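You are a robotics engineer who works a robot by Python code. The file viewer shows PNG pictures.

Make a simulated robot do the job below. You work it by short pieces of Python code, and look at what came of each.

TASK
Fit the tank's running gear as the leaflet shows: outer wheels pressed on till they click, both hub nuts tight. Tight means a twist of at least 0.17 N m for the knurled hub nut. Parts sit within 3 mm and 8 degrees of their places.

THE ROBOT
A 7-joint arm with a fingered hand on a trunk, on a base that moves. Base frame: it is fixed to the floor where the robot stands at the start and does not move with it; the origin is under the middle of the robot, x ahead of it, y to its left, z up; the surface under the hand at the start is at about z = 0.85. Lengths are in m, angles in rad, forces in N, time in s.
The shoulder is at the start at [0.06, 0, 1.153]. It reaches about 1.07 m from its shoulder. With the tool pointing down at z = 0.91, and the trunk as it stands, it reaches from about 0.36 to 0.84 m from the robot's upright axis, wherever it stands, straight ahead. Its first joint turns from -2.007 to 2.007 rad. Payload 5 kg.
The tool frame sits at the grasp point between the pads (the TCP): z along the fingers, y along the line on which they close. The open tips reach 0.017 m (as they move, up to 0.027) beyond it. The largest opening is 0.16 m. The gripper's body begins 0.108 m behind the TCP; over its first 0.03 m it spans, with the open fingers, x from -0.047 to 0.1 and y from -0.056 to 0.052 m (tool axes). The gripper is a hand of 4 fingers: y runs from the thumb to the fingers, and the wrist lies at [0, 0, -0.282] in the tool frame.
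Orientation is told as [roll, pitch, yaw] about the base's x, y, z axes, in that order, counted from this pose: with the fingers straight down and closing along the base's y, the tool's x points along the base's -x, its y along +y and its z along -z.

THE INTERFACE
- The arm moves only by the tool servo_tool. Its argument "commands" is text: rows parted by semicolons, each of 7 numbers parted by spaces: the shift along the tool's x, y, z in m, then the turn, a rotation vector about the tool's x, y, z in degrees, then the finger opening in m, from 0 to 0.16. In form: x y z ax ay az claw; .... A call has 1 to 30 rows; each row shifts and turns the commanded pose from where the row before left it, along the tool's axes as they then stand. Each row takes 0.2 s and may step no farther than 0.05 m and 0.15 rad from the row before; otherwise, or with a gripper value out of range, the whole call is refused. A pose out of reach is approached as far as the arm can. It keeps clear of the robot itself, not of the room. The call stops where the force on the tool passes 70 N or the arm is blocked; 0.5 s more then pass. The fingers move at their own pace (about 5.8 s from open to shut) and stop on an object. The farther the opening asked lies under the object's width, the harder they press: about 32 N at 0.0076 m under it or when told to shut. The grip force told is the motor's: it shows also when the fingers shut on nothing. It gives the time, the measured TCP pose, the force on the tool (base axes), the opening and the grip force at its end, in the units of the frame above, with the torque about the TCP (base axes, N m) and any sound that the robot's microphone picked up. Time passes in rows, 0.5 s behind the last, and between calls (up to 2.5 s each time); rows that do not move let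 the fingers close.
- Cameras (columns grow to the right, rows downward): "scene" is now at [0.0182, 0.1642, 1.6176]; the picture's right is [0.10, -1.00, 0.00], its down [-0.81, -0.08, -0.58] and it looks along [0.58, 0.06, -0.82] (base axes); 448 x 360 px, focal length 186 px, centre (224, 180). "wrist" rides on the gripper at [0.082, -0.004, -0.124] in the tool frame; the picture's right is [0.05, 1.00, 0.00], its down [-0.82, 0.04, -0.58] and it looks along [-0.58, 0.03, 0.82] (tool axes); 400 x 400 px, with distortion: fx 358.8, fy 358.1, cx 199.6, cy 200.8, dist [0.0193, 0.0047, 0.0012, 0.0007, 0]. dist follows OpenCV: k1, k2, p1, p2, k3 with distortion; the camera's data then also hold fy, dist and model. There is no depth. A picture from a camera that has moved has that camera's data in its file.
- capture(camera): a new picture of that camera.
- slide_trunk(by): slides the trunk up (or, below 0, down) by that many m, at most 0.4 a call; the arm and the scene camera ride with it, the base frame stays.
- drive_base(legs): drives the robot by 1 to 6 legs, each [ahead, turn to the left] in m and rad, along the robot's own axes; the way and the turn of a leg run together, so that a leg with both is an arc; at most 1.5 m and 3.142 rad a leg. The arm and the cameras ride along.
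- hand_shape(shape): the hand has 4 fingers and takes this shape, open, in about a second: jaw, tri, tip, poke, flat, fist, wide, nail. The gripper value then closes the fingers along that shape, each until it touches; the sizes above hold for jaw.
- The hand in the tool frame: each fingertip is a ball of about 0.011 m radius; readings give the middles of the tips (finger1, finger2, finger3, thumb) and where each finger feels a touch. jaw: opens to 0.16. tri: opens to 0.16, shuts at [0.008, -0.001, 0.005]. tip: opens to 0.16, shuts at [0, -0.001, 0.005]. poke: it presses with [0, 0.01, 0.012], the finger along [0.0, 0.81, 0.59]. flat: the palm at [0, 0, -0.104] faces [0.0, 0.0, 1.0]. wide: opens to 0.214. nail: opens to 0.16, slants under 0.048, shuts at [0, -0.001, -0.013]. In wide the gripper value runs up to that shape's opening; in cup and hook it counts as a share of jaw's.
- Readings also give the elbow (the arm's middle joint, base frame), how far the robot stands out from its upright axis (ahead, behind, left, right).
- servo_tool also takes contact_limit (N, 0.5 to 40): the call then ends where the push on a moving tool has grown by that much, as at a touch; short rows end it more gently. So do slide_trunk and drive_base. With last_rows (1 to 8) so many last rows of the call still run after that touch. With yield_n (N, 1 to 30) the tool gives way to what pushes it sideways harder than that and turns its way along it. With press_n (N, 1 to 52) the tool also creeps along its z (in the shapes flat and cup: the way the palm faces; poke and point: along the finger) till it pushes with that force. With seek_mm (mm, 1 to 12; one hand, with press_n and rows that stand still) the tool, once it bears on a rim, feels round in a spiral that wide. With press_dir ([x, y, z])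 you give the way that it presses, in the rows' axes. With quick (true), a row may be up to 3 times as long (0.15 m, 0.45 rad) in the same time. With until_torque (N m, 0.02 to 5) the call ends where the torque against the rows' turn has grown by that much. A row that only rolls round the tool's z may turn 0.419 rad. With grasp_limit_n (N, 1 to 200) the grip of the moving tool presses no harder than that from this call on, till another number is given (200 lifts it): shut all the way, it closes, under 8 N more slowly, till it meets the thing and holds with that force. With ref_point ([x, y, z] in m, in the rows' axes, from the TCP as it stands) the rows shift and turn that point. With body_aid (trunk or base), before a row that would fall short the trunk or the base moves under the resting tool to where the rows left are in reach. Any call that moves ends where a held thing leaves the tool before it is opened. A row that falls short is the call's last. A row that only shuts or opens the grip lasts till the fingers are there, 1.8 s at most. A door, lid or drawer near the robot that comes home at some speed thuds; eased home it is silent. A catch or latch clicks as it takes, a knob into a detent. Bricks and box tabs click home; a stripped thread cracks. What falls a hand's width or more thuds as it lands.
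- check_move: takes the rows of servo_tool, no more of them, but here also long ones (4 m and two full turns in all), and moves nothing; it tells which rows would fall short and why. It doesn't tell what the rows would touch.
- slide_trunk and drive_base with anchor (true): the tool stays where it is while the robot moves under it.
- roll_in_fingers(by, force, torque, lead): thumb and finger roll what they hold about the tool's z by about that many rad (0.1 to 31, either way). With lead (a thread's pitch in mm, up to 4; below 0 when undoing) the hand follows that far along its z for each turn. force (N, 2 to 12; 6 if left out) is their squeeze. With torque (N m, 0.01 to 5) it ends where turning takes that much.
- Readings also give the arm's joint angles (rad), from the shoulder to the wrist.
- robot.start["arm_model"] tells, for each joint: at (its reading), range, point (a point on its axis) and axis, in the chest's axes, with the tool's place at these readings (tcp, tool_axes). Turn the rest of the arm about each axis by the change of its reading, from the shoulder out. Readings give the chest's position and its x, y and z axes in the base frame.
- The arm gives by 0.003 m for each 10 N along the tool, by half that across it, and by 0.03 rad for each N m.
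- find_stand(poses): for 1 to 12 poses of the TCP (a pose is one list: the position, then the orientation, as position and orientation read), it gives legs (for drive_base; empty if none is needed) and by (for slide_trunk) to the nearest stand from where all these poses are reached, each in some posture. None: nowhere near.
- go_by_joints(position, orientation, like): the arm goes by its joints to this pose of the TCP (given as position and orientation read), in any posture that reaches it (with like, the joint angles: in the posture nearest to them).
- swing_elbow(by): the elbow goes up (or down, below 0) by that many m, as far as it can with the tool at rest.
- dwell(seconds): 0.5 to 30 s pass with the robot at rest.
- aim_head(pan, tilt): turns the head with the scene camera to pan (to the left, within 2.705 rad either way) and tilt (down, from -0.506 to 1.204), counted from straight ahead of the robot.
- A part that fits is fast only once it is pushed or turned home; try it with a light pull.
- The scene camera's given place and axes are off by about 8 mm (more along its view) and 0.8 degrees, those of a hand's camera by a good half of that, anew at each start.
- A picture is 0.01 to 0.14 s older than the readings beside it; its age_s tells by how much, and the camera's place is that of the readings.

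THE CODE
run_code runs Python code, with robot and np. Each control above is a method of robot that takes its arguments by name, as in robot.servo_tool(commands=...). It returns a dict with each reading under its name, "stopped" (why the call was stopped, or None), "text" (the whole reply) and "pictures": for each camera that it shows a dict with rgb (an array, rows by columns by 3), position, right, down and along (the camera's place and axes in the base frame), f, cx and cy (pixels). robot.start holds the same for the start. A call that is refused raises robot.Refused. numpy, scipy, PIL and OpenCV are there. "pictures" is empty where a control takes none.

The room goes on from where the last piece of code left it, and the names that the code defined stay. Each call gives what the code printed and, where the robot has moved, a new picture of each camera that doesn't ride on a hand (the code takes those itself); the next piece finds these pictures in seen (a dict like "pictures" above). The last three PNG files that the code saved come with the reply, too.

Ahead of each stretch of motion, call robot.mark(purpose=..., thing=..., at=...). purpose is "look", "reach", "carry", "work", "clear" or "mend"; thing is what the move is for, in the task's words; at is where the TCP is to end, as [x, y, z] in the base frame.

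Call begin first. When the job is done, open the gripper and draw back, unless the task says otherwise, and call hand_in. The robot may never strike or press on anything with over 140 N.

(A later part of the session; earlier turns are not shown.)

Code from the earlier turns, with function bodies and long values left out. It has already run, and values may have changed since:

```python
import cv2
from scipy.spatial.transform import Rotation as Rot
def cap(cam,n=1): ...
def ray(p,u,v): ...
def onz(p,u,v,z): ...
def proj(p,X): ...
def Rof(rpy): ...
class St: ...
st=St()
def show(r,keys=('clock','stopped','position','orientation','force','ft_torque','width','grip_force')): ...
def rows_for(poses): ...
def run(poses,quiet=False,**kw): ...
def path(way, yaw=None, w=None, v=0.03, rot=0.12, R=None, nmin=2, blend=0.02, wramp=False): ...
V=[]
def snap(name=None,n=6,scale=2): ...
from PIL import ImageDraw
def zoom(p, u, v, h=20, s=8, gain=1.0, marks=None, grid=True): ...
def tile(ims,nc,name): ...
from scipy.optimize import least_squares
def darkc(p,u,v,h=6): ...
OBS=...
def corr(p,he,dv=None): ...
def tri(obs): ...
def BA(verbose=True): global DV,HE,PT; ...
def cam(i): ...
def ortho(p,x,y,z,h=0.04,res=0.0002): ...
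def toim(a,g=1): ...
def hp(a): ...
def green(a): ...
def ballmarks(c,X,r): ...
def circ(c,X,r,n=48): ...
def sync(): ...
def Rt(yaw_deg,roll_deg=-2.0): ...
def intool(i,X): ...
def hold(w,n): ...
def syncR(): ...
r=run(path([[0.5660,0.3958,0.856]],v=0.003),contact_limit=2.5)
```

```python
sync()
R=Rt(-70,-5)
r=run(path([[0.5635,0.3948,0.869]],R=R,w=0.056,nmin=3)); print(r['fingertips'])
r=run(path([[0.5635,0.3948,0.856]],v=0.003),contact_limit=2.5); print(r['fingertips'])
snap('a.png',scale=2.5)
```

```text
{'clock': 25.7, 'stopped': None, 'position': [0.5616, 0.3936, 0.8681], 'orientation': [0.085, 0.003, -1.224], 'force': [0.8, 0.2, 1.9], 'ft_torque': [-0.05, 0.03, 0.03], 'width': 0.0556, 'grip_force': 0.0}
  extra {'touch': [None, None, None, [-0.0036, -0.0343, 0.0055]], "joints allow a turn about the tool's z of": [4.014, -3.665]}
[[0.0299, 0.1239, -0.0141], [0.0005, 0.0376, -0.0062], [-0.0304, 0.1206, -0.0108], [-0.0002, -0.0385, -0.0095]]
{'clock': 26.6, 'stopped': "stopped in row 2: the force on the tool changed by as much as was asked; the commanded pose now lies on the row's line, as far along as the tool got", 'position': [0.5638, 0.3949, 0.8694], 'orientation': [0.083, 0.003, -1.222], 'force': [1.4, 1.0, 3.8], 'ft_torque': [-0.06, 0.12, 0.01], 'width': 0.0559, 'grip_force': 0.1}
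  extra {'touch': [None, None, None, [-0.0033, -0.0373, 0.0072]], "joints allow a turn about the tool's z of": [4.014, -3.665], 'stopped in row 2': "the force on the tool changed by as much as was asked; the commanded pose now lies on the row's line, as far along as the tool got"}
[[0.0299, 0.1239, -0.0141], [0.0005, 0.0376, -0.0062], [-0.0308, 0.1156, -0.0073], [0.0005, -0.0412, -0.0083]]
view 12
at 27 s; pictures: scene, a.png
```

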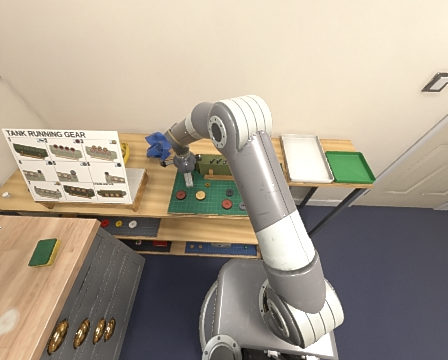

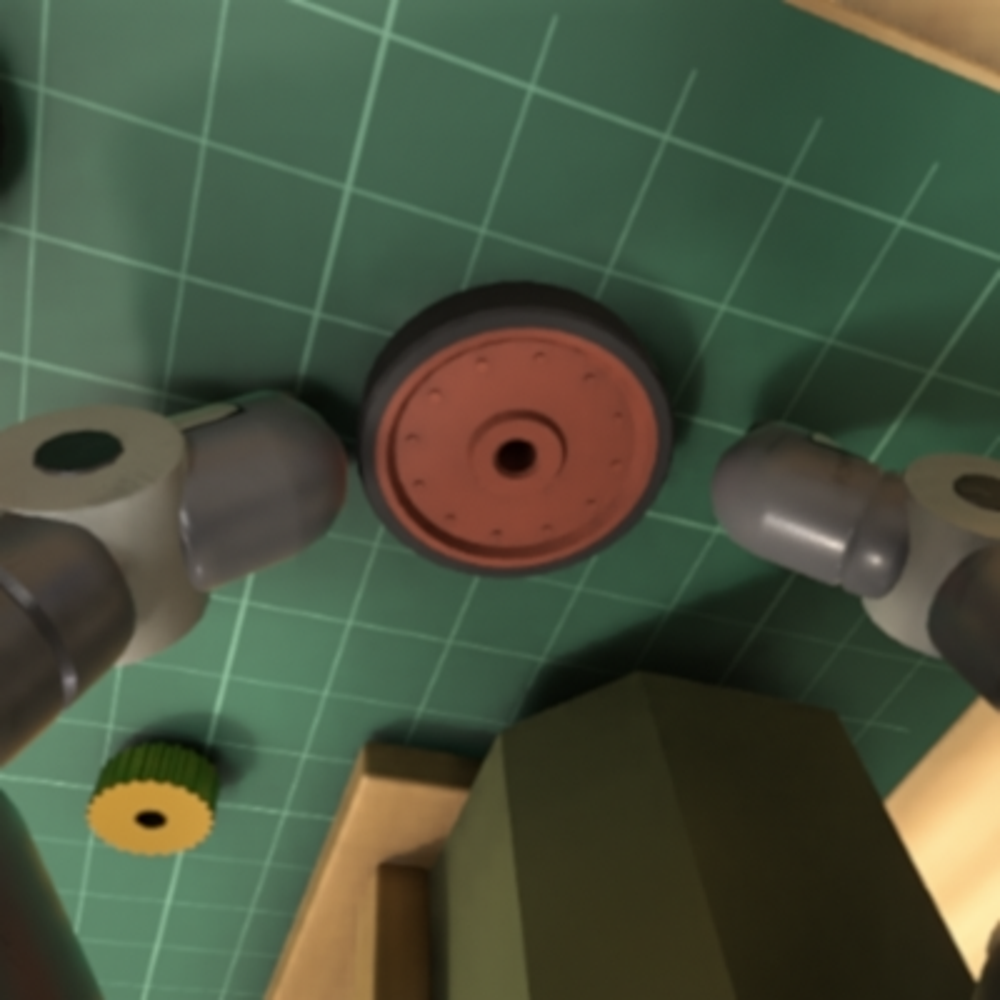

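```python
sync()
P=np.array([0.5628,0.3945,0])
r=run([(P+[0,0,0.868],st.R,0.051),(P+[0,0,0.866],st.R,0.051),(P+[0,0,0.864],st.R,0.051),(P+[0,0,0.8625],st.R,0.051)]); print(r['fingertips'])
snap('a.png',scale=2.5)
```

```text
{'clock': 27.9, 'stopped': None, 'position': [0.561, 0.3942, 0.8646], 'orientation': [0.083, 0.003, -1.224], 'force': [-1.1, -0.3, 3.4], 'ft_torque': [-0.04, 0.07, 0.04], 'width': 0.0502, 'grip_force': 3.3}
  extra {'touch': [None, [-0.0007, 0.0239, -0.0059], None, [-0.0002, -0.0347, -0.0024]], "joints allow a turn about the tool's z of": [4.014, -3.665]}
[[0.0306, 0.1061, -0.0013], [-0.0004, 0.0323, -0.01], [-0.0304, 0.1093, -0.0021], [0.0003, -0.0364, -0.0115]]
view 13
at 28 s; pictures: scene, a.png
```

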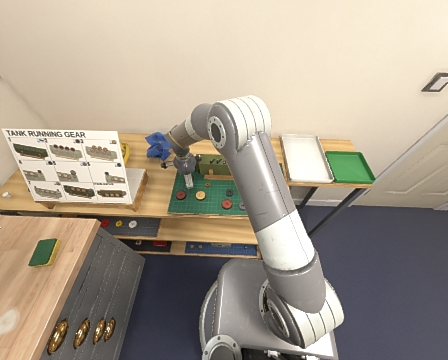

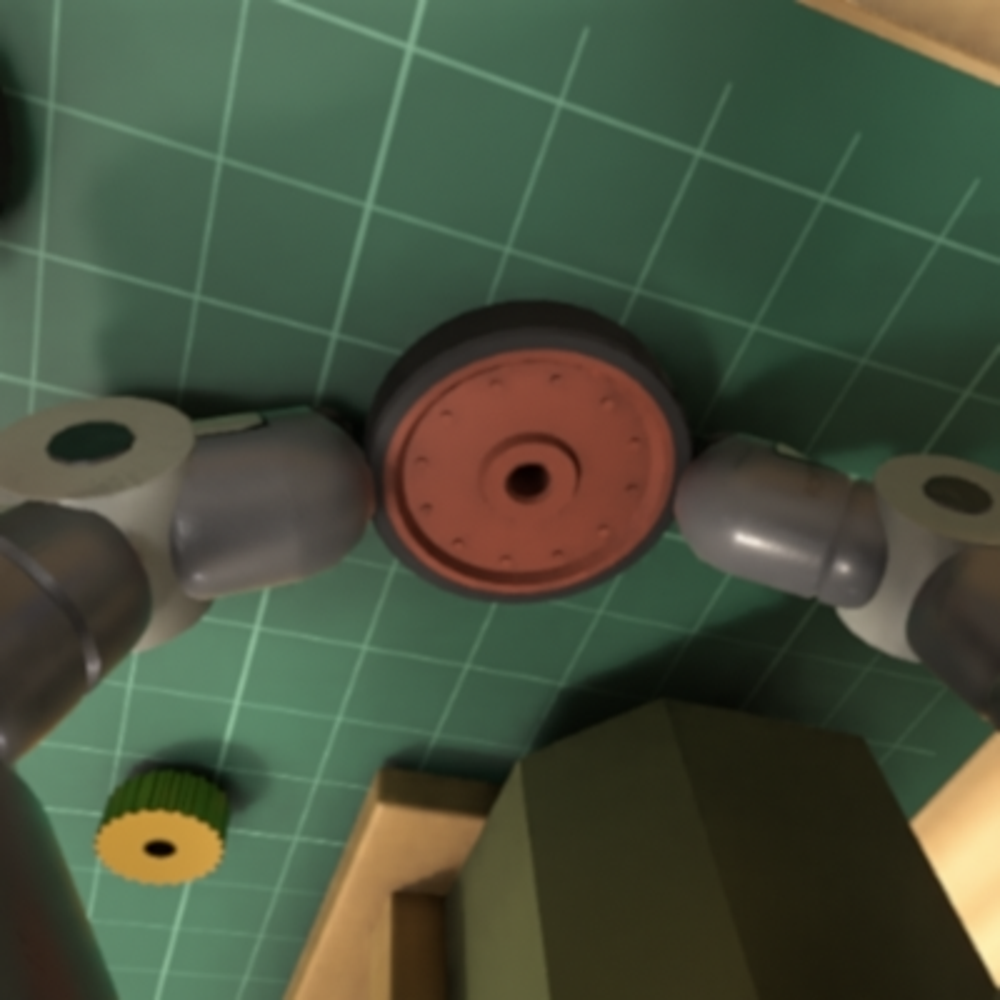

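```python
r=run(hold(0.0,1),grasp_limit_n=10); print(r['fingertips'])
snap('b.png',scale=2)
sync()
r=run(path([st.p+[0,0,0.02]],v=0.008)); print(r['fingertips'])
snap('a.png',scale=2.5)
```

```text
{'clock': 28.6, 'stopped': None, 'position': [0.5607, 0.3938, 0.861], 'orientation': [0.085, 0.003, -1.222], 'force': [0.0, 0.0, 1.7], 'ft_torque': [0.0, 0.01, -0.03], 'width': 0.041, 'grip_force': 9.0}
  extra {'mean force': [-0.47, -0.5, 1.86], 'touch': [None, [-0.0009, 0.0238, -0.0069], None, [0.0009, -0.0237, -0.012]], "joints allow a turn about the tool's z of": [4.014, -3.665]}
[[0.0299, 0.1094, -0.0032], [0.0004, 0.0306, -0.0125], [-0.0301, 0.1067, -0.0025], [0.0009, -0.035, -0.0143]]
view 14
{'clock': 29.8, 'stopped': None, 'position': [0.5616, 0.3935, 0.8817], 'orientation': [0.086, 0.005, -1.224], 'force': [-0.2, 0.5, -0.9], 'ft_torque': [0.0, -0.02, 0.0], 'width': 0.0389, 'grip_force': 10.1}
  extra {'touch': [None, [0.0005, 0.0249, -0.0001], None, [0.0005, -0.0226, -0.0121]], "joints allow a turn about the tool's z of": [4.014, -3.491]}
[[0.0299, 0.0942, 0.0047], [-0.0002, 0.0315, -0.0112], [-0.0303, 0.0954, 0.0042], [-0.0004, -0.0321, -0.0143]]
view 15
at 30 s; pictures: scene, b.png, a.png
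```

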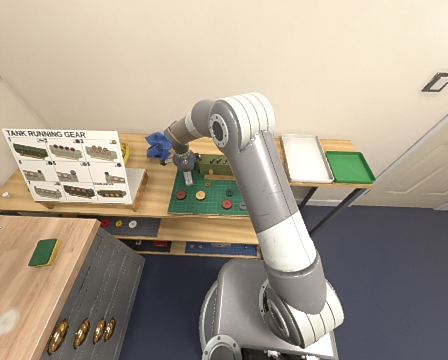

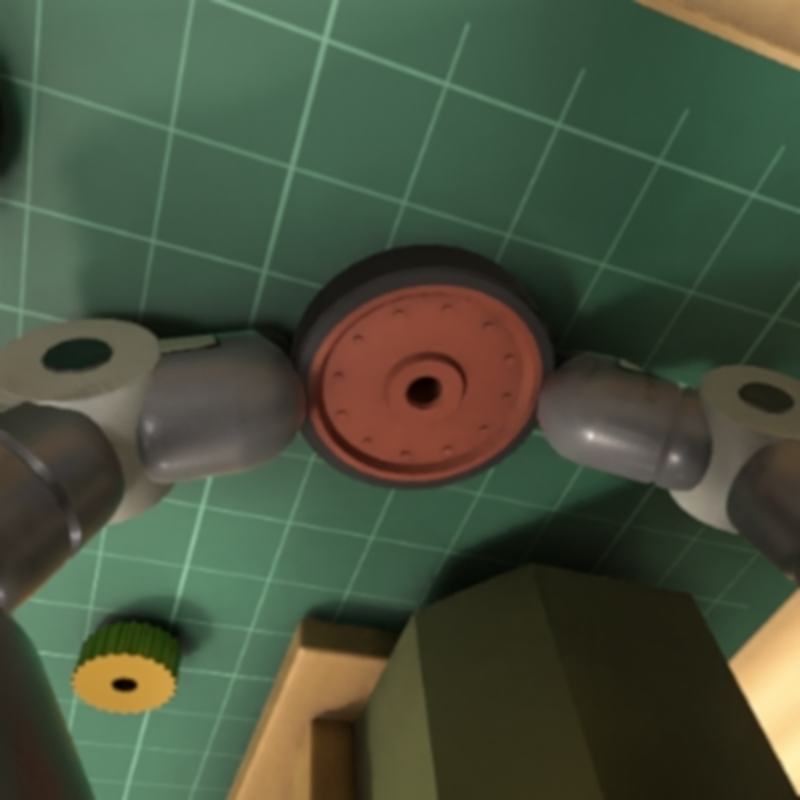

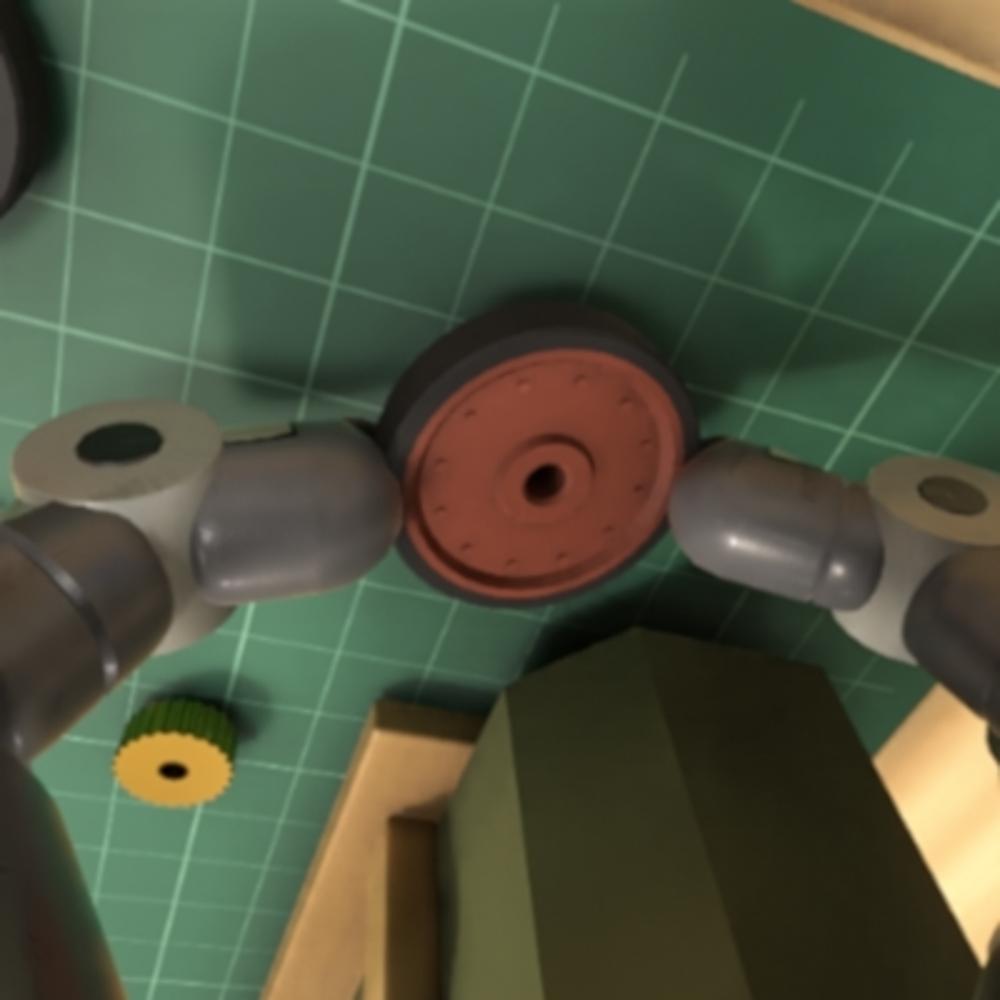

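```python
from scipy.ndimage import map_coordinates
ZM=0.8594
def samp(img,uv): return map_coordinates(img,[uv[...,1],uv[...,0]],order=1,mode='nearest')
# grid intersections
def gridpt(c,x,y,z,ang):
    e1=np.array([np.cos(ang),np.sin(ang),0]); e2=np.array([-np.sin(ang),np.cos(ang),0]); X=np.array([x,y,z])
    g=np.arange(-0.007,0.00701,0.0002); fl=c['fl']
    for it in range(2):
        P=X+g[:,None,None]*e1+g[None,:,None]*e2; uv=proj(c,P.reshape(-1,3)).reshape(len(g),len(g),2)
        if uv.min()<2 or uv.max()>397 or ((X-c['position'])@c['along'])<0.05: return None
        G=samp(fl[:,:,1],uv); Rr=samp(fl[:,:,0],uv); B=samp(fl[:,:,2],uv)
        if ((G>Rr*1.2)&(G>50)&(B>Rr)).mean()<0.995: return None
        d=[]
        for prof in (G.mean(1),G.mean(0)):
            prof=prof-np.polyval(np.polyfit(g,prof,1),g); k=np.argmax(prof)
            if abs(g[k])>0.004 or prof[k]<3.5: return None
            w=np.clip(prof-prof[k]*0.4,0,None)*(abs(g-g[k])<0.002); d.append((w*g).sum()/w.sum())
        X=X+d[0]*e1+d[1]*e2
    return X
a=ortho(cam(2),0.52,0.33,0.862,0.12,0.0003); h=hp(a)*green(a); n=a.shape[0]; g=(np.arange(n)-n/2+0.5)*0.0003
XX=0.52-g[:,None]+0*g; YY=0.33-g[None,:]+0*g[:,None]
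best=max(((abs((h*np.exp(2j*np.pi*(XX*np.cos(t)+YY*np.sin(t))/s)).sum())+abs((h*np.exp(2j*np.pi*(-XX*np.sin(t)+YY*np.cos(t))/s)).sum()),t,s) for t in np.radians(np.arange(0,6,0.5)) for s in np.arange(0.019,0.0211,0.0002)))
print(best); _,GA,GS=best
ph=[np.angle((h*np.exp(2j*np.pi*q/GS)).sum())/2/np.pi*GS for q in (XX*np.cos(GA)+YY*np.sin(GA),-XX*np.sin(GA)+YY*np.cos(GA))]
def gxy(i,j): a=ph[0]+i*GS; b=ph[1]+j*GS; return a*np.cos(GA)-b*np.sin(GA),a*np.sin(GA)+b*np.cos(GA)
GO={}
for v in [0,1,2,3,4,7,12,15]:
    c=cam(v); GO[v]={}
    for i in range(19,36):
        for j in range(-6,23):
            X=gridpt(c,*gxy(i,j),0.862,GA)
            if X is not None: GO[v][(i,j)]=proj(c,X)[0]
    print(v,len(GO[v]))
tile([zoom(V[v],200,200,200,1.5,1.3,list(GO[v].values()),False) for v in (0,1,2,12)],2,'a.png')
```

```text
(np.float64(71800.68794777917), np.float64(0.061086523819801536), np.float64(0.019799999999999995))
0 38
1 52
2 72
3 40
4 22
7 21
12 19
15 22
at 30 s; pictures: a.png
```

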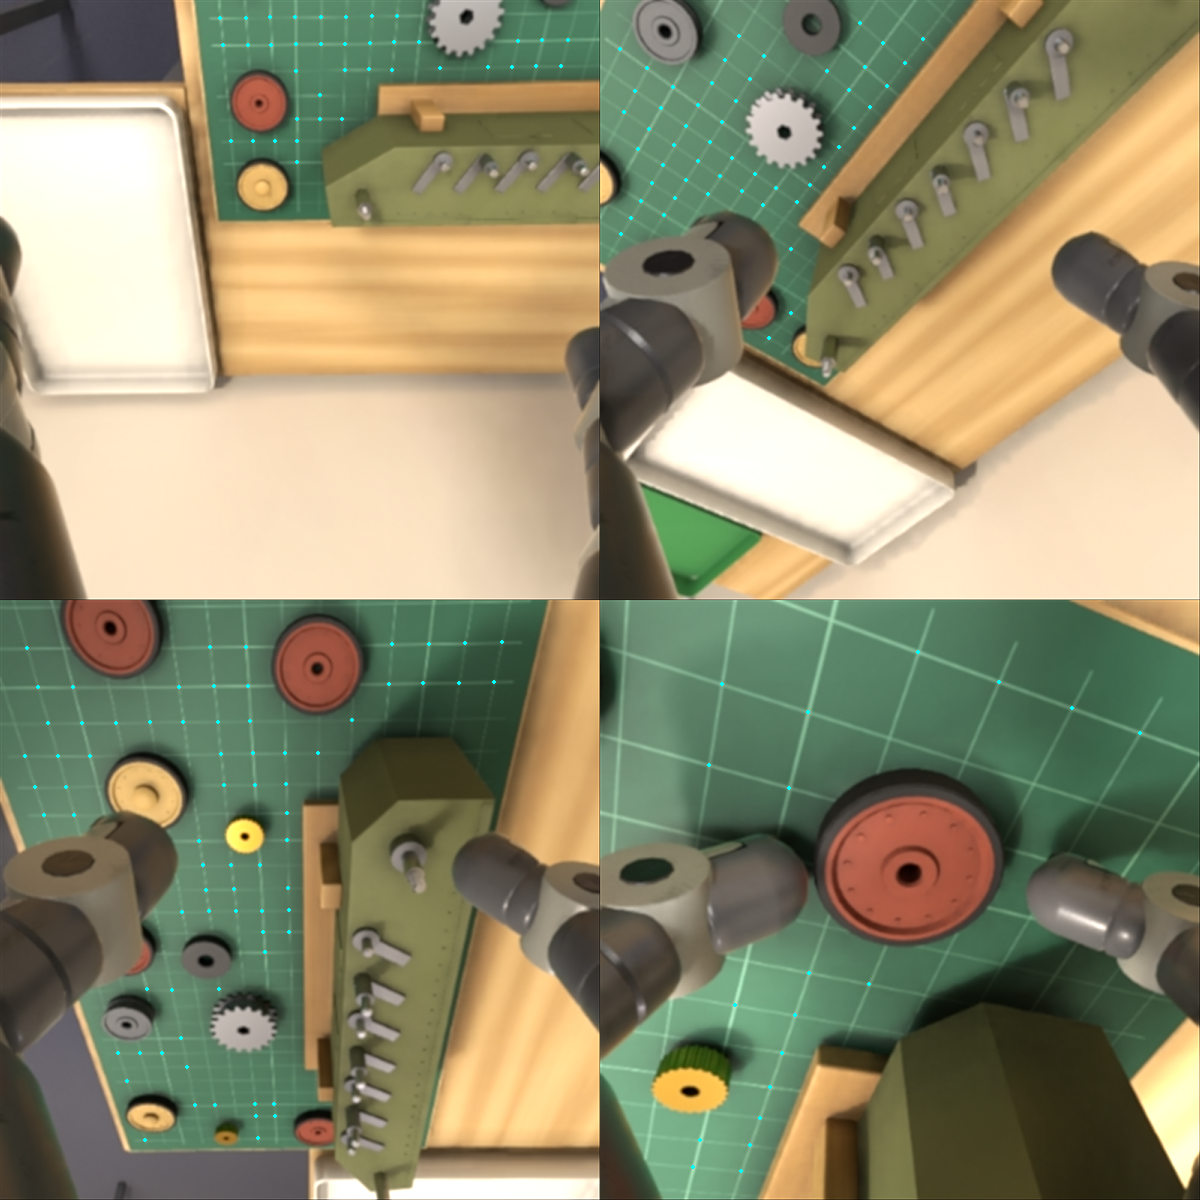

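```python
GP=np.array([ph[0],ph[1],GA,0.02,0.02])
def gX(ij,gp):
    ij=np.array(ij,float).reshape(-1,2); a=gp[0]+26*GS+(ij[:,0]-26)*gp[3]; b=gp[1]+15*GS+(ij[:,1]-15)*gp[4]; t=gp[2]
    return np.stack([a*np.cos(t)-b*np.sin(t),a*np.sin(t)+b*np.cos(t),0*a+ZM],1)
def BA(verbose=True):
    global HE,PT,DV,GP
    vs=sorted(set(OBS)|set(GO)); O={v:OBS.get(v,{}) for v in vs}
    names=sorted({k for v in vs for k in O[v] if sum(k in O[w] for w in vs)>1})
    X0=[tri([(cam(v),O[v][k]) for v in vs if k in O[v]]) for k in names]
    n0=11+6*len(vs); x0=np.r_[HE,GP,np.ravel([DV.get(v,np.zeros(6)) for v in vs]),np.ravel(X0)]
    def f(x,ret=False):
        he=x[:6]; gp=x[6:11]; dv=x[11:n0].reshape(-1,6); X=x[n0:].reshape(-1,3)
        res=[he[:3]/0.004,he[3:]/0.007,(dv[:,:3]/0.0005).ravel(),(dv[:,3:]/0.002).ravel()]; rr={}
        for i,v in enumerate(vs):
            c=corr(V[v],he,dv[i]); ks=[k for k in O[v] if k in names]; rr[v]={}
            if ks:
                e=proj(c,X[[names.index(k) for k in ks]])-np.array([O[v][k] for k in ks])
                res.append(e.ravel()/0.35); rr[v]={k:np.round(a,1).tolist() for k,a in zip(ks,e) if np.abs(a).max()>0.7}
            if GO.get(v):
                e=proj(c,gX(list(GO[v]),gp))-np.array(list(GO[v].values())); res.append(e.ravel()/0.5); rr[v]['g']=round(float(np.sqrt((e**2).mean())),2)
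        return rr if ret else np.concatenate(res)
    s=least_squares(f,x0,x_scale=0.001,loss='soft_l1',f_scale=2,max_nfev=30)
    sd=np.sqrt(np.diag(np.linalg.inv(s.jac.T@s.jac)))
    HE=s.x[:6]; GP=s.x[6:11]; PT.update(zip(names,s.x[n0:].reshape(-1,3))); DV.update(zip(vs,s.x[11:n0].reshape(-1,6)))
    print('cost',round(s.cost,1),'HE',HE.round(4),'sd',sd[:6].round(4),GP.round(5)); print('outl',f(s.x,True))
    if verbose:
        for k,d in zip(names,sd[n0:].reshape(-1,3)): print(k,PT[k].round(4),(d*1000).round(1))
        for k in vs: print(k,(DV[k]*1000).round(1))
for v,uv in {7:(62.3,314.3),12:(60,327.4),15:(69,308)}.items(): OBS[v]=dict(n1=darkc(V[v],*uv,9))
BA()
```

```text
cost 73.0 HE [-0.005   0.001   0.0061 -0.0033  0.0042  0.0024] sd [0.0014 0.0008 0.0008 0.001  0.0026 0.003 ] [-0.00496 -0.00702  0.06164  0.01971  0.01984]
outl {0: {'g': 0.21}, 1: {'g': 0.15}, 2: {'g': 0.21}, 3: {'n1': [0.8, 0.7], 'g': 0.22}, 4: {'g': 0.25}, 7: {'g': 0.26}, 12: {'g': 0.28}, 15: {'g': 0.26}}
a1 [0.5954 0.2808 0.9682] [0.8 1.  0.6]
a2 [0.5971 0.2501 0.9809] [0.8 1.  0.6]
a3 [0.5992 0.2191 0.9688] [0.8 1.  0.6]
a4 [0.6011 0.1882 0.9808] [0.8 1.  0.4]
a5 [0.603  0.1571 0.9687] [0.8 1.  0.4]
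a6 [0.6049 0.1263 0.9808] [0.8 1.  0.4]
a7 [0.6066 0.0953 0.9686] [0.9 1.  0.4]
c1 [0.5949 0.2814 0.9588] [0.8 1.  0.6]
cL [0.6076 0.3363 0.9642] [1.  1.1 0.4]
idl [0.4268 0.1141 0.8749] [1.1 1.7 1. ]
n1 [0.5245 0.2938 0.8727] [0.9 1.4 0.5]
r1 [0.5639 0.3958 0.87  ] [1.1 1.2 0.8]
r4 [ 0.5958 -0.0429  0.8696] [1.3 1.2 0.7]
sR [0.6357 0.0403 0.9929] [1.  0.9 0.7]
spc [0.4936 0.1808 0.8676] [0.9 1.4 0.9]
spr [0.5226 0.1143 0.8773] [0.9 1.3 0.3]
0 [-0.  -0.   0.1 -0.8  0.5 -1.3]
1 [ 0.1  0.   0.4  2.  -1.2  1.2]
2 [-0.2  0.3 -0.7  0.2  0.5 -0.6]
3 [-0.3  0.  -0.3 -1.1  0.4 -0.7]
4 [ 0.   1.2  0.8  0.1 -0.1 -0.4]
7 [-0.4 -0.3 -0.2  0.7 -0.1  0.6]
12 [ 0.1 -0.3  0.1 -0.3 -0.2  0.7]
15 [ 0.8 -0.6 -0.1 -1.1 -0.2  0.6]
at 30 s; pictures: none, as the robot has not moved
```

```python
def basis(n):
    n=n/np.linalg.norm(n); a=np.cross([0,1.,0],n); a/=np.linalg.norm(a); return a,np.cross(n,a),n
def edge_pts(c,F,X,n,r,span=0.003,N=90,sign=-1,minstep=8):
    a,b,n=basis(n); t=np.linspace(0,2*np.pi,N,endpoint=False); rr=np.arange(r-span,r+span,0.00005)
    D=np.cos(t)[:,None]*a+np.sin(t)[:,None]*b
    uv=proj(c,(X+D[:,None,:]*rr[None,:,None]).reshape(-1,3)).reshape(N,len(rr),2)
    from scipy.ndimage import gaussian_filter1d
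    S=samp(F,uv); G=sign*gaussian_filter1d(S,6,axis=1,order=1,mode='nearest'); out=[]
    for i in range(N):
        k=np.argmax(G[i])
        if 3<k<len(rr)-4 and G[i,k]*25>minstep and uv[i,k].min()>1 and uv[i,k].max()<398: out.append(uv[i,k])
    return np.array(out)
def rays(c,uv):
    K=np.array([[c['f'],0,c['cx']],[0,c['fy'],c['cy']],[0,0,1]]); xy=cv2.undistortPoints(np.array(uv,float).reshape(-1,1,2),K,np.array(c['dist']))[:,0]
    return c['along']+xy[:,:1]*c['right']+xy[:,1:]*c['down']
def onplane(c,uv,X,n):
    d=rays(c,uv); return c['position']+d*(((X-c['position'])@n)/(d@n))[:,None]
def nrm(t): n=np.array([t[0],t[1],1.]); return n/np.linalg.norm(n)
def fit_flat(c,F,X,r,span=0.003,sign=-1):
    X=np.array(X,float); n=np.array([0,0,1.])
    for it in range(3):
        uv=edge_pts(c,F,X,n,r,span if it==0 else min(span,0.002),sign=sign); P=onplane(c,uv,X,n)
        s=least_squares(lambda x:np.hypot(P[:,0]-x[0],P[:,1]-x[1])-x[2],[X[0],X[1],r],loss='cauchy',f_scale=0.0002,x_scale=0.001)
        X[:2]=s.x[:2]; r=s.x[2]
    return X,r
def fit_disc(c,F,X,r,n=(0,0,1.),hole=None,hh=0.0,span=0.004):
    X=np.array(X,float); n=np.array(n,float); t=n[:2]/n[2]
    for it in range(4):
        uv=edge_pts(c,F,X,nrm(t),r,span if it<2 else 0.0015)
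        def f(x):
            n=nrm(x[3:]); e=np.linalg.norm(onplane(c,uv,x[:3],n)-x[:3],axis=1)-r
            if hole is not None: e=np.r_[e,(onplane(c,[hole],x[:3]+hh*n,n)[0]-x[:3]-hh*n)*1.0]
            return e
        s=least_squares(f,np.r_[X,t],loss='cauchy',f_scale=0.0005 if it<1 else 0.00015,x_scale=[.001]*3+[.03]*2); X=s.x[:3]; t=s.x[3:]
    return X,nrm(t),uv,np.median(np.abs(s.fun))
def redF(c): return c['fl'][:,:,0]
for v in (3,4,7,12):
    c=cam(v); uv=darkc(V[v],*proj(c,PT['r1'])[0],12); H=onz(c,*uv,0.870)
    print(v,H.round(4),[ (z,np.round(np.r_[fit_flat(c,redF(c),[H[0],H[1],z],0.0215)],4)) for z in (0.868,0.869,0.870)])
```

```text
3 [0.5639 0.3959 0.87  ] [(0.868, array([0.5645, 0.395 , 0.868 , 0.0223])), (0.869, array([0.5644, 0.3954, 0.869 , 0.0222])), (0.87, array([0.5642, 0.3958, 0.87  , 0.022 ]))]
4 [0.5639 0.3958 0.87  ] [(0.868, array([0.5648, 0.3947, 0.868 , 0.0223])), (0.869, array([0.5645, 0.3952, 0.869 , 0.0221])), (0.87, array([0.5642, 0.3958, 0.87  , 0.022 ]))]
7 [0.5616 0.3953 0.87  ] [(0.868, array([0.5625, 0.3941, 0.868 , 0.0223])), (0.869, array([0.5623, 0.3947, 0.869 , 0.0222])), (0.87, array([0.562 , 0.3953, 0.87  , 0.022 ]))]
12 [0.5601 0.3951 0.87  ] [(0.868, array([0.5612, 0.394 , 0.868 , 0.0224])), (0.869, array([0.5608, 0.3945, 0.869 , 0.0222])), (0.87, array([0.5605, 0.3951, 0.87  , 0.022 ]))]
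at 30 s; pictures: none, as the robot has not moved
```

```python
def held(v,r=0.022,F=None,X0=(0,-0.001,-0.008),hole=True,hh=0.0,n0=None,span=0.005):
    c=cam(v); F=redF(c) if F is None else F(c)
    X=c['tp']+c['tR']@np.array(X0); h=None
    if hole:
        uv=proj(c,X)[0]; u0,v0=int(uv[0]),int(uv[1]); a=cv2.GaussianBlur(F,(0,0),2)[v0-22:v0+23,u0-22:u0+23]; k=np.unravel_index(a.argmin(),a.shape)
        h=darkc(c,u0-22+k[1],v0-22+k[0],13); X=onplane(c,[h],X,np.array([0,0,1.]))[0]
    X,n,uv,e=fit_disc(c,F,X,r,n=(0,0,1.) if n0 is None else n0,hole=h,hh=hh,span=span)
    d=DV.get(v%len(V),np.zeros(6)); Rr=Rot.from_rotvec(d[3:]).as_matrix()@c['tR']
    Xt=Rr.T@(X-c['tp']-d[:3]); nt=Rr.T@n
    print('view',v,'X',X.round(4),'lean x,y deg',np.degrees(n[:2]).round(1),'tool',Xt.round(4),np.degrees(np.arcsin(nt[:2])).round(1),'err mm',round(e*1000,3),len(uv))
    st.fit=(c,uv,X,n,r)
    return X,n,Xt,nt
def fitim():
    c,uv,X,n,r=st.fit; return zoom(c,*proj(c,X)[0],90,4,1.5,np.r_[uv,proj(c,X)])
for v in (9,13,14,15): X,n,Xt,nt=held(v)
snap(); X,n,Xt,nt=held(-1); fitim().save('a.png')
```

```text
view 9 X [0.562  0.3956 0.8698] lean x,y deg [-0.5  0.1] tool [ 0.0012 -0.0046 -0.0022] [ 0.4 -0. ] err mm 0.043 86
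view 13 X [0.5585 0.3941 0.8697] lean x,y deg [0.5 0.4] tool [ 0.0008 -0.002  -0.0052] [0.4 5.4] err mm 0.005 90
view 14 X [0.5594 0.3952 0.8702] lean x,y deg [1.8 0.9] tool [ 0.0018  0.     -0.0092] [0.4 6.8] err mm 0.046 90
view 15 X [0.5623 0.3954 0.8887] lean x,y deg [8.2 4.4] tool [ 0.0024  0.0013 -0.007 ] [ 1.6 14.2] err mm 0.043 89
view 16
view -1 X [0.5614 0.396  0.8888] lean x,y deg [8.2 4.3] tool [ 0.0024  0.0013 -0.007 ] [ 1.6 14.2] err mm 0.047 89
at 30 s; pictures: a.png
```

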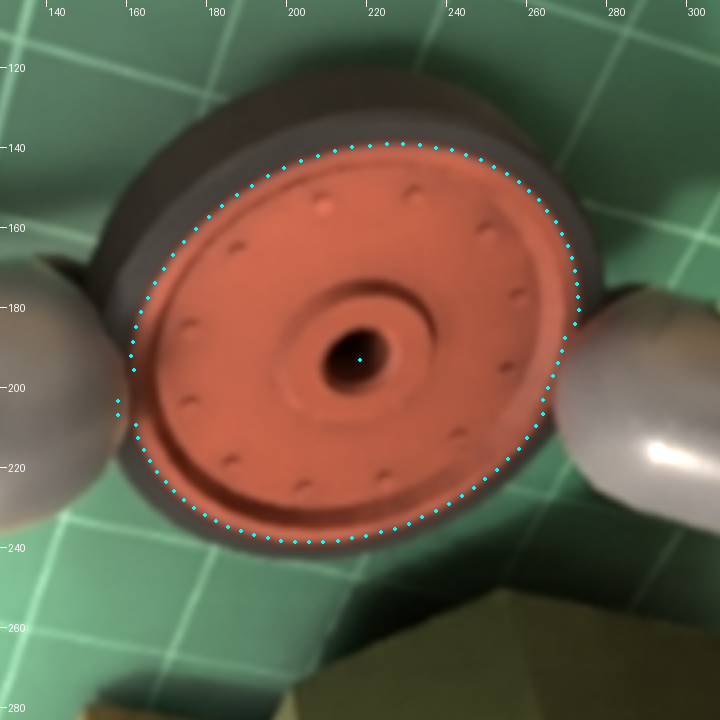

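```python
r=robot.dwell(seconds=2); st.last=r; show(r); print(r['fingertips'])
snap(); X,n,Xt,nt=held(-1); fitim().save('a.png')
```

```text
{'clock': 31.8, 'stopped': None, 'position': [0.5616, 0.3937, 0.8814], 'orientation': [0.083, 0.003, -1.223], 'force': [0.2, -0.6, -1.0], 'ft_torque': [-0.01, 0.01, -0.02], 'width': 0.0389, 'grip_force': 10.1}
  extra {'mean force': [-0.02, -0.07, -0.23], 'touch': [None, [-0.0003, 0.0242, -0.0009], None, [0.0005, -0.0225, -0.0118]]}
[[0.0299, 0.0942, 0.0047], [-0.0002, 0.0315, -0.0112], [-0.0303, 0.0954, 0.0042], [-0.0004, -0.0321, -0.0143]]
view 17
view -1 X [0.5614 0.3961 0.8885] lean x,y deg [8.2 4.3] tool [ 0.0024  0.0013 -0.007 ] [ 1.4 14. ] err mm 0.047 88
at 32 s; pictures: scene, a.png
```

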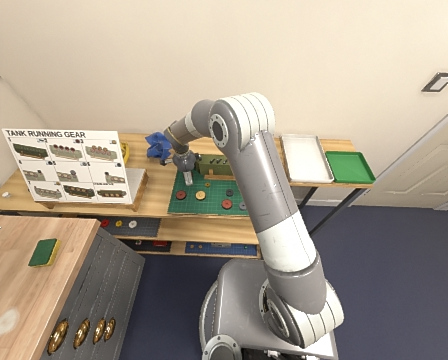

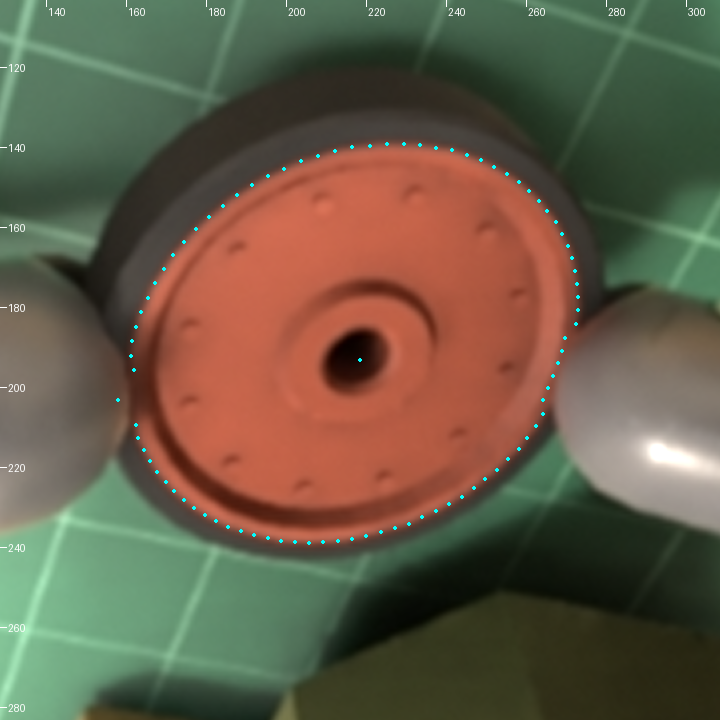

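```python
def Rlevel(yaw_deg,nt):
    R=Rt(yaw_deg,0); n=R@nt; ax=np.cross(n,[0,0,1.]); s=np.linalg.norm(ax)
    return Rot.from_rotvec(ax/s*np.arcsin(s)).as_matrix()@R
robot.mark(purpose='carry',thing='inner wheel (red), first',at=[0.595,0.279,0.963])
sync(); R=Rlevel(-87,nt); T=np.r_[PT['a1'][:2],1.042]-R@Xt
r=run(path([[0.562,0.394,1.035],T],R=R,v=0.025,blend=0.04)); print(r['fingertips'])
snap('a.png',scale=2.5); X,n,Xt,nt=held(-1)
```

```text
{'clock': 34.7, 'stopped': None, 'position': [0.5961, 0.2788, 1.0342], 'orientation': [0.237, 0.02, -1.518], 'force': [0.5, 0.5, 0.2], 'ft_torque': [0.01, 0.0, -0.04], 'width': 0.0389, 'grip_force': 9.6}
  extra {'touch': [None, [-0.001, 0.0249, -0.0004], None, [-0.0004, -0.0222, -0.0123]], "joints allow a turn about the tool's z of": [4.538, -3.665]}
[[0.0299, 0.0942, 0.0047], [-0.0002, 0.0315, -0.0112], [-0.0303, 0.0954, 0.0042], [-0.0004, -0.0321, -0.0143]]
view 18
view -1 X [0.5955 0.2793 1.0408] lean x,y deg [0.6 0.4] tool [ 0.0007  0.001  -0.0065] [ 1.5 14.2] err mm 0.04 90
at 35 s; pictures: scene, a.png
```

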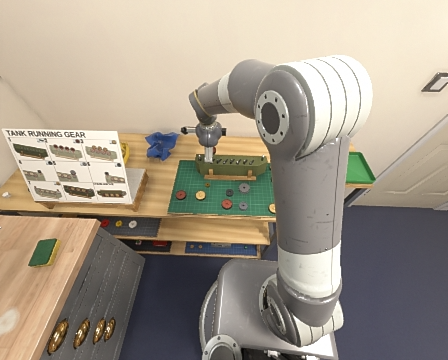

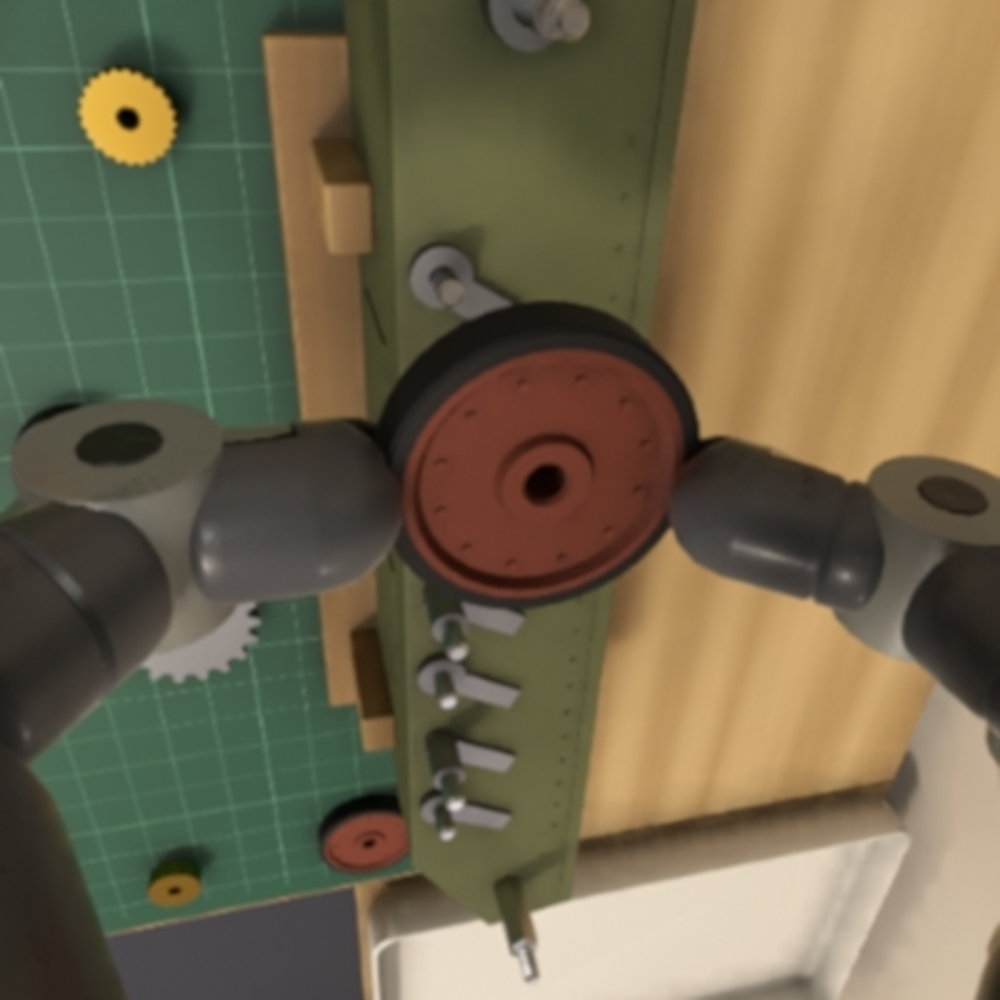

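```python
def addgrid(v):
    v=v%len(V); c=cam(v); GO[v]={}
    for i in range(19,36):
        for j in range(-6,23):
            X0=gX([(i,j)],GP)[0]; X=gridpt(c,X0[0],X0[1],ZM,GP[2])
            if X is not None: GO[v][(i,j)]=proj(c,X)[0]
    return len(GO[v])
def feat(v,names,name='a.png',h=15,s=10,nc=4,gain=1.5):
    c=cam(v); ims=[]; st.fc={}
    for k in names:
        uv=proj(c,PT[k])[0]; im=zoom(c,*uv,h,s,gain,[uv],False); ImageDraw.Draw(im).text((4,4),k,fill='white'); ims.append(im); st.fc[k]=uv
    tile(ims,nc,name)
def setobs(v,d,s=10,h=15):
    v=v%len(V); OBS.setdefault(v,{})
    for k,(X,Y) in d.items(): OBS[v][k]=tuple(st.fc[k]+(np.array([X,Y])%(2*h*s))/s-h)
print(addgrid(18)); OBS[18]=dict(n1=darkc(V[18],51,47,8),r4=darkc(V[18],147,337,4),n2=darkc(V[18],69.5,356,4)); OBS[2]['n2']=darkc(V[2],150.5,358.5,3.5 .__ceil__())
OBS[2]['sL']=(279.3,191.0); PT['sL']=np.r_[PT['cL'][:2],0.993]
BA(False)
feat(18,['a1','c1','a4','a5','a6','a7','sR','sL'])
```

```text
44
cost 77.3 HE [-0.0047  0.0009  0.0061 -0.0034  0.0037  0.003 ] sd [0.0011 0.0007 0.0007 0.001  0.0022 0.0024] [-0.00502 -0.00635  0.06085  0.01971  0.01983]
outl {0: {'g': 0.21}, 1: {'g': 0.15}, 2: {'g': 0.21}, 3: {'n1': [0.8, 0.8], 'g': 0.22}, 4: {'g': 0.25}, 7: {'g': 0.26}, 12: {'g': 0.28}, 15: {'g': 0.26}, 18: {'g': 0.15}}
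at 35 s; pictures: a.png
```

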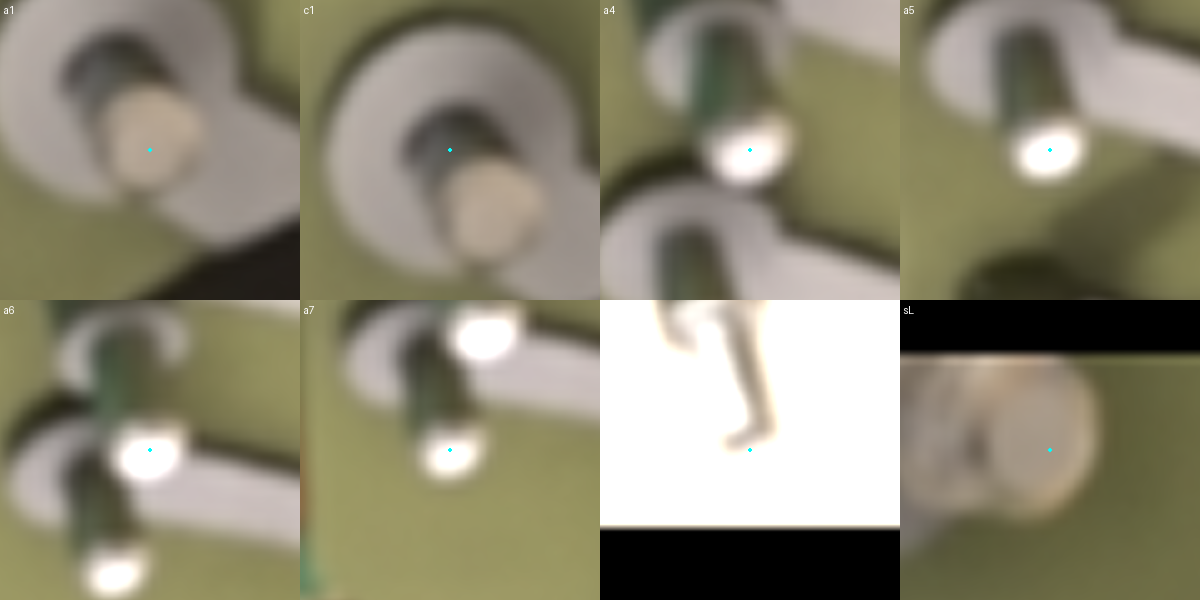

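```python
setobs(18,dict(a1=(152,138),c1=(453,150),a4=(749,152),a5=(1050,153),a6=(149,455),a7=(451,455),sL=(1042,438)))
BA(False)
print({k:PT[k].round(4).tolist() for k in PT})
X,n,Xt,nt=held(18)
def moveobj(X,T,**kw): # shift hand so that object at X gets to T
    return run(path([st.p+np.array(T)-X],**kw))
r=moveobj(X,np.r_[PT['a1'][:2],0.9825],v=0.02)
snap('a.png',scale=2.5)
def localize(v,obs={}):
    v=v%len(V); OBSv=dict(obs)
    for it in range(2):
        ng=addgrid(v)
        def f(d):
            c=corr(V[v],HE,d); res=[d[:3]/0.0006,d[3:]/0.002]
            if GO[v]: res.append((proj(c,gX(list(GO[v]),GP))-np.array(list(GO[v].values()))).ravel()/0.5)
            if OBSv: res.append((proj(c,np.array([PT[k] for k in OBSv]))-np.array(list(OBSv.values()))).ravel()/0.35)
            return np.concatenate(res)
        s=least_squares(f,np.zeros(6),x_scale=0.001,loss='soft_l1',f_scale=2); DV[v]=s.x
    print('loc',v,ng,(s.x*1000).round(1),'cost',round(s.cost,1)); GO.pop(v)
localize(-1); X,n,Xt,nt=held(-1); print('bottom hole - axle',((X-n*0.0105-PT['a1'])*1000).round(1))
feat(-1,['a2','a3','a4','a5','sL','cL','n1'],'b.png')
```

```text
cost 82.3 HE [-0.0048  0.0009  0.0061 -0.0034  0.0041  0.0024] sd [0.001  0.0007 0.0007 0.001  0.002  0.0022] [-0.00487 -0.00687  0.06155  0.01971  0.01983]
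outl {0: {'g': 0.21}, 1: {'g': 0.14}, 2: {'g': 0.21}, 3: {'n1': [0.8, 0.8], 'g': 0.22}, 4: {'g': 0.25}, 7: {'g': 0.26}, 12: {'g': 0.28}, 15: {'g': 0.26}, 18: {'g': 0.15}}
{'a1': [0.5955, 0.2812, 0.968], 'a2': [0.5972, 0.2503, 0.981], 'a3': [0.5993, 0.2192, 0.9689], 'a4': [0.6011, 0.1884, 0.9808], 'a5': [0.603, 0.1572, 0.9688], 'a6': [0.6049, 0.1264, 0.9809], 'a7': [0.6066, 0.0954, 0.9688], 'c1': [0.595, 0.2816, 0.9589], 'cL': [0.6077, 0.3363, 0.9641], 'idl': [0.4269, 0.1143, 0.875], 'n1': [0.5247, 0.2934, 0.8722], 'r1': [0.5641, 0.3959, 0.87], 'r4': [0.5957, -0.0427, 0.8698], 'sR': [0.6358, 0.0404, 0.9929], 'spc': [0.4937, 0.181, 0.8677], 'spr': [0.5227, 0.1144, 0.8774], 'sL': [0.6085, 0.3361, 0.9881], 'n2': [0.5039, -0.0498, 0.8741]}
view 18 X [0.5958 0.2793 1.0407] lean x,y deg [0.6 0.4] tool [ 0.0007  0.0012 -0.0065] [ 1.5 14.2] err mm 0.041 90
{'clock': 36.0, 'stopped': None, 'position': [0.5948, 0.2804, 0.9771], 'orientation': [0.245, 0.028, -1.518], 'force': [-0.2, -0.7, 0.1], 'ft_torque': [0.04, -0.03, 0.01], 'width': 0.0388, 'grip_force': 9.9}
  extra {'touch': [None, [-0.0014, 0.0248, -0.0015], None, [0.0005, -0.0228, -0.0125]], "joints allow a turn about the tool's z of": [4.189, -3.84]}
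view 19
loc 19 30 [-0.1  0.4  0.3  1.5  0.1  0.2] cost 4.5
view -1 X [0.5941 0.2816 0.9832] lean x,y deg [-0.3  0. ] tool [ 0.001   0.0009 -0.0057] [ 1.7 13.7] err mm 0.047 90
bottom hole - axle [-1.4  0.4  4.7]
at 36 s; pictures: scene, a.png, b.png
```

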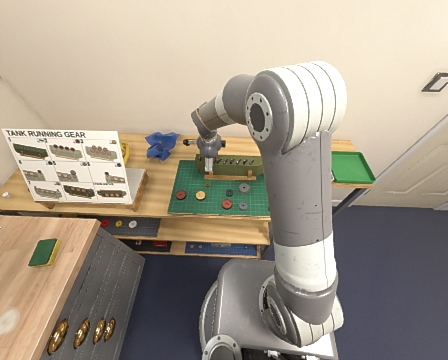

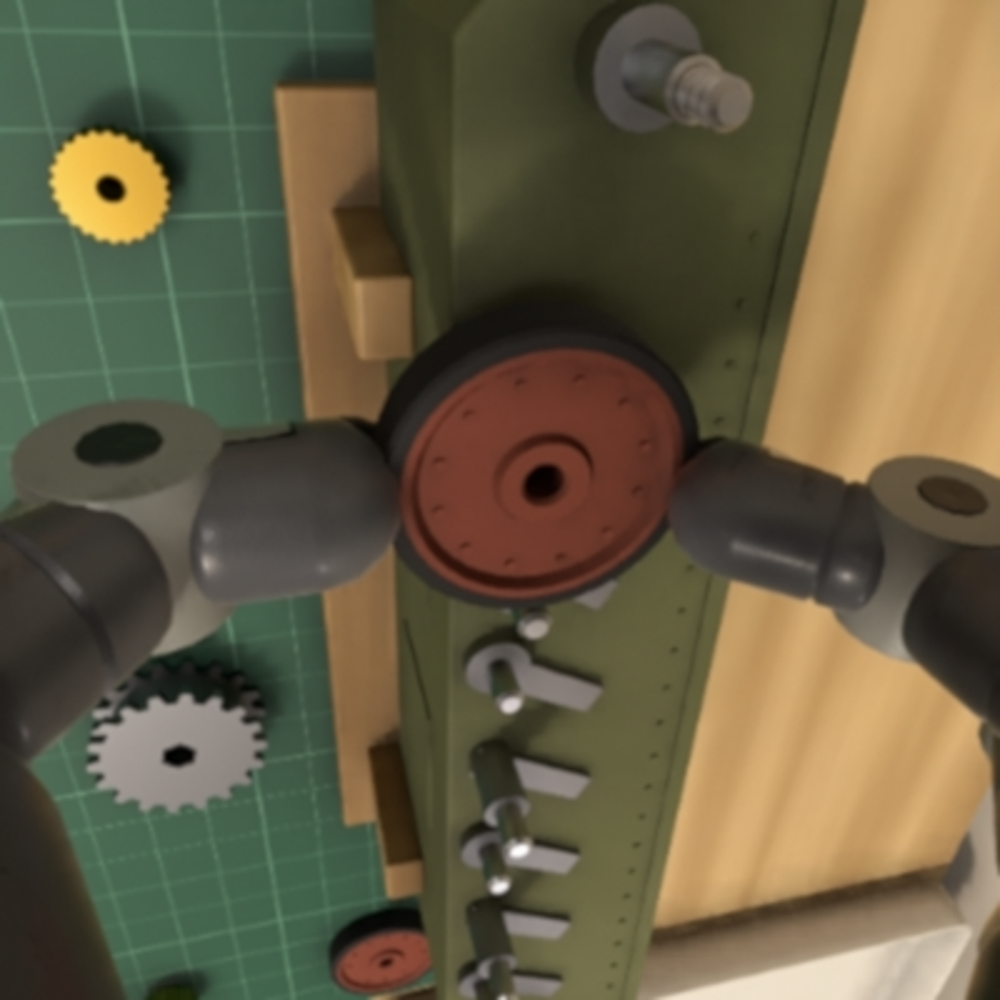

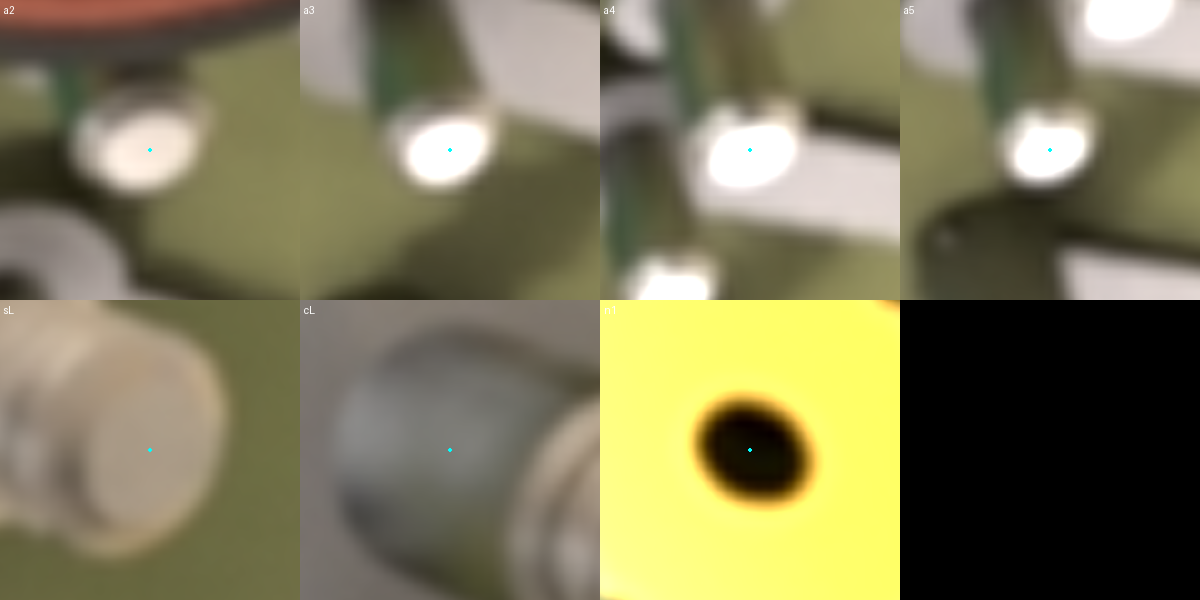

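```python
def measure(ax,th=0.0105,name='a.png',**kw):
    global X,n,Xt,nt
    snap(name,scale=2); localize(-1); X,n,Xt,nt=held(-1,**kw); e=X-n*th-ax; print('bottom hole - axle mm',(e*1000).round(1)); return e
A1=np.array([0.5953,0.2813,0.9686])
e=X-n*0.0105-A1
P=st.p-[e[0],e[1],0]
r=run([(P-[0,0,0.001],st.R,0.0),(P-[0,0,0.002],st.R,0.0),(P-[0,0,0.003],st.R,0.0)],contact_limit=3)
e=measure(A1)
```

```text
{'clock': 36.9, 'stopped': None, 'position': [0.5964, 0.2808, 0.9733], 'orientation': [0.245, 0.028, -1.518], 'force': [-0.1, -1.4, -0.9], 'ft_torque': [0.01, -0.01, -0.01], 'width': 0.0388, 'grip_force': 9.7}
  extra {'touch': [None, [-0.0014, 0.0245, -0.0013], None, [0.0002, -0.0219, -0.0122]], "joints allow a turn about the tool's z of": [4.189, -3.84]}
view 20
loc 20 26 [-0.1  1.1 -0.1  1.1 -0.   1.4] cost 4.1
view -1 X [0.5958 0.2814 0.9806] lean x,y deg [-0.5 -0.3] tool [-0.0003  0.0014 -0.0073] [ 1.4 13.5] err mm 0.044 90
bottom hole - axle mm [0.6 0.1 1.5]
at 37 s; pictures: scene, a.png
```

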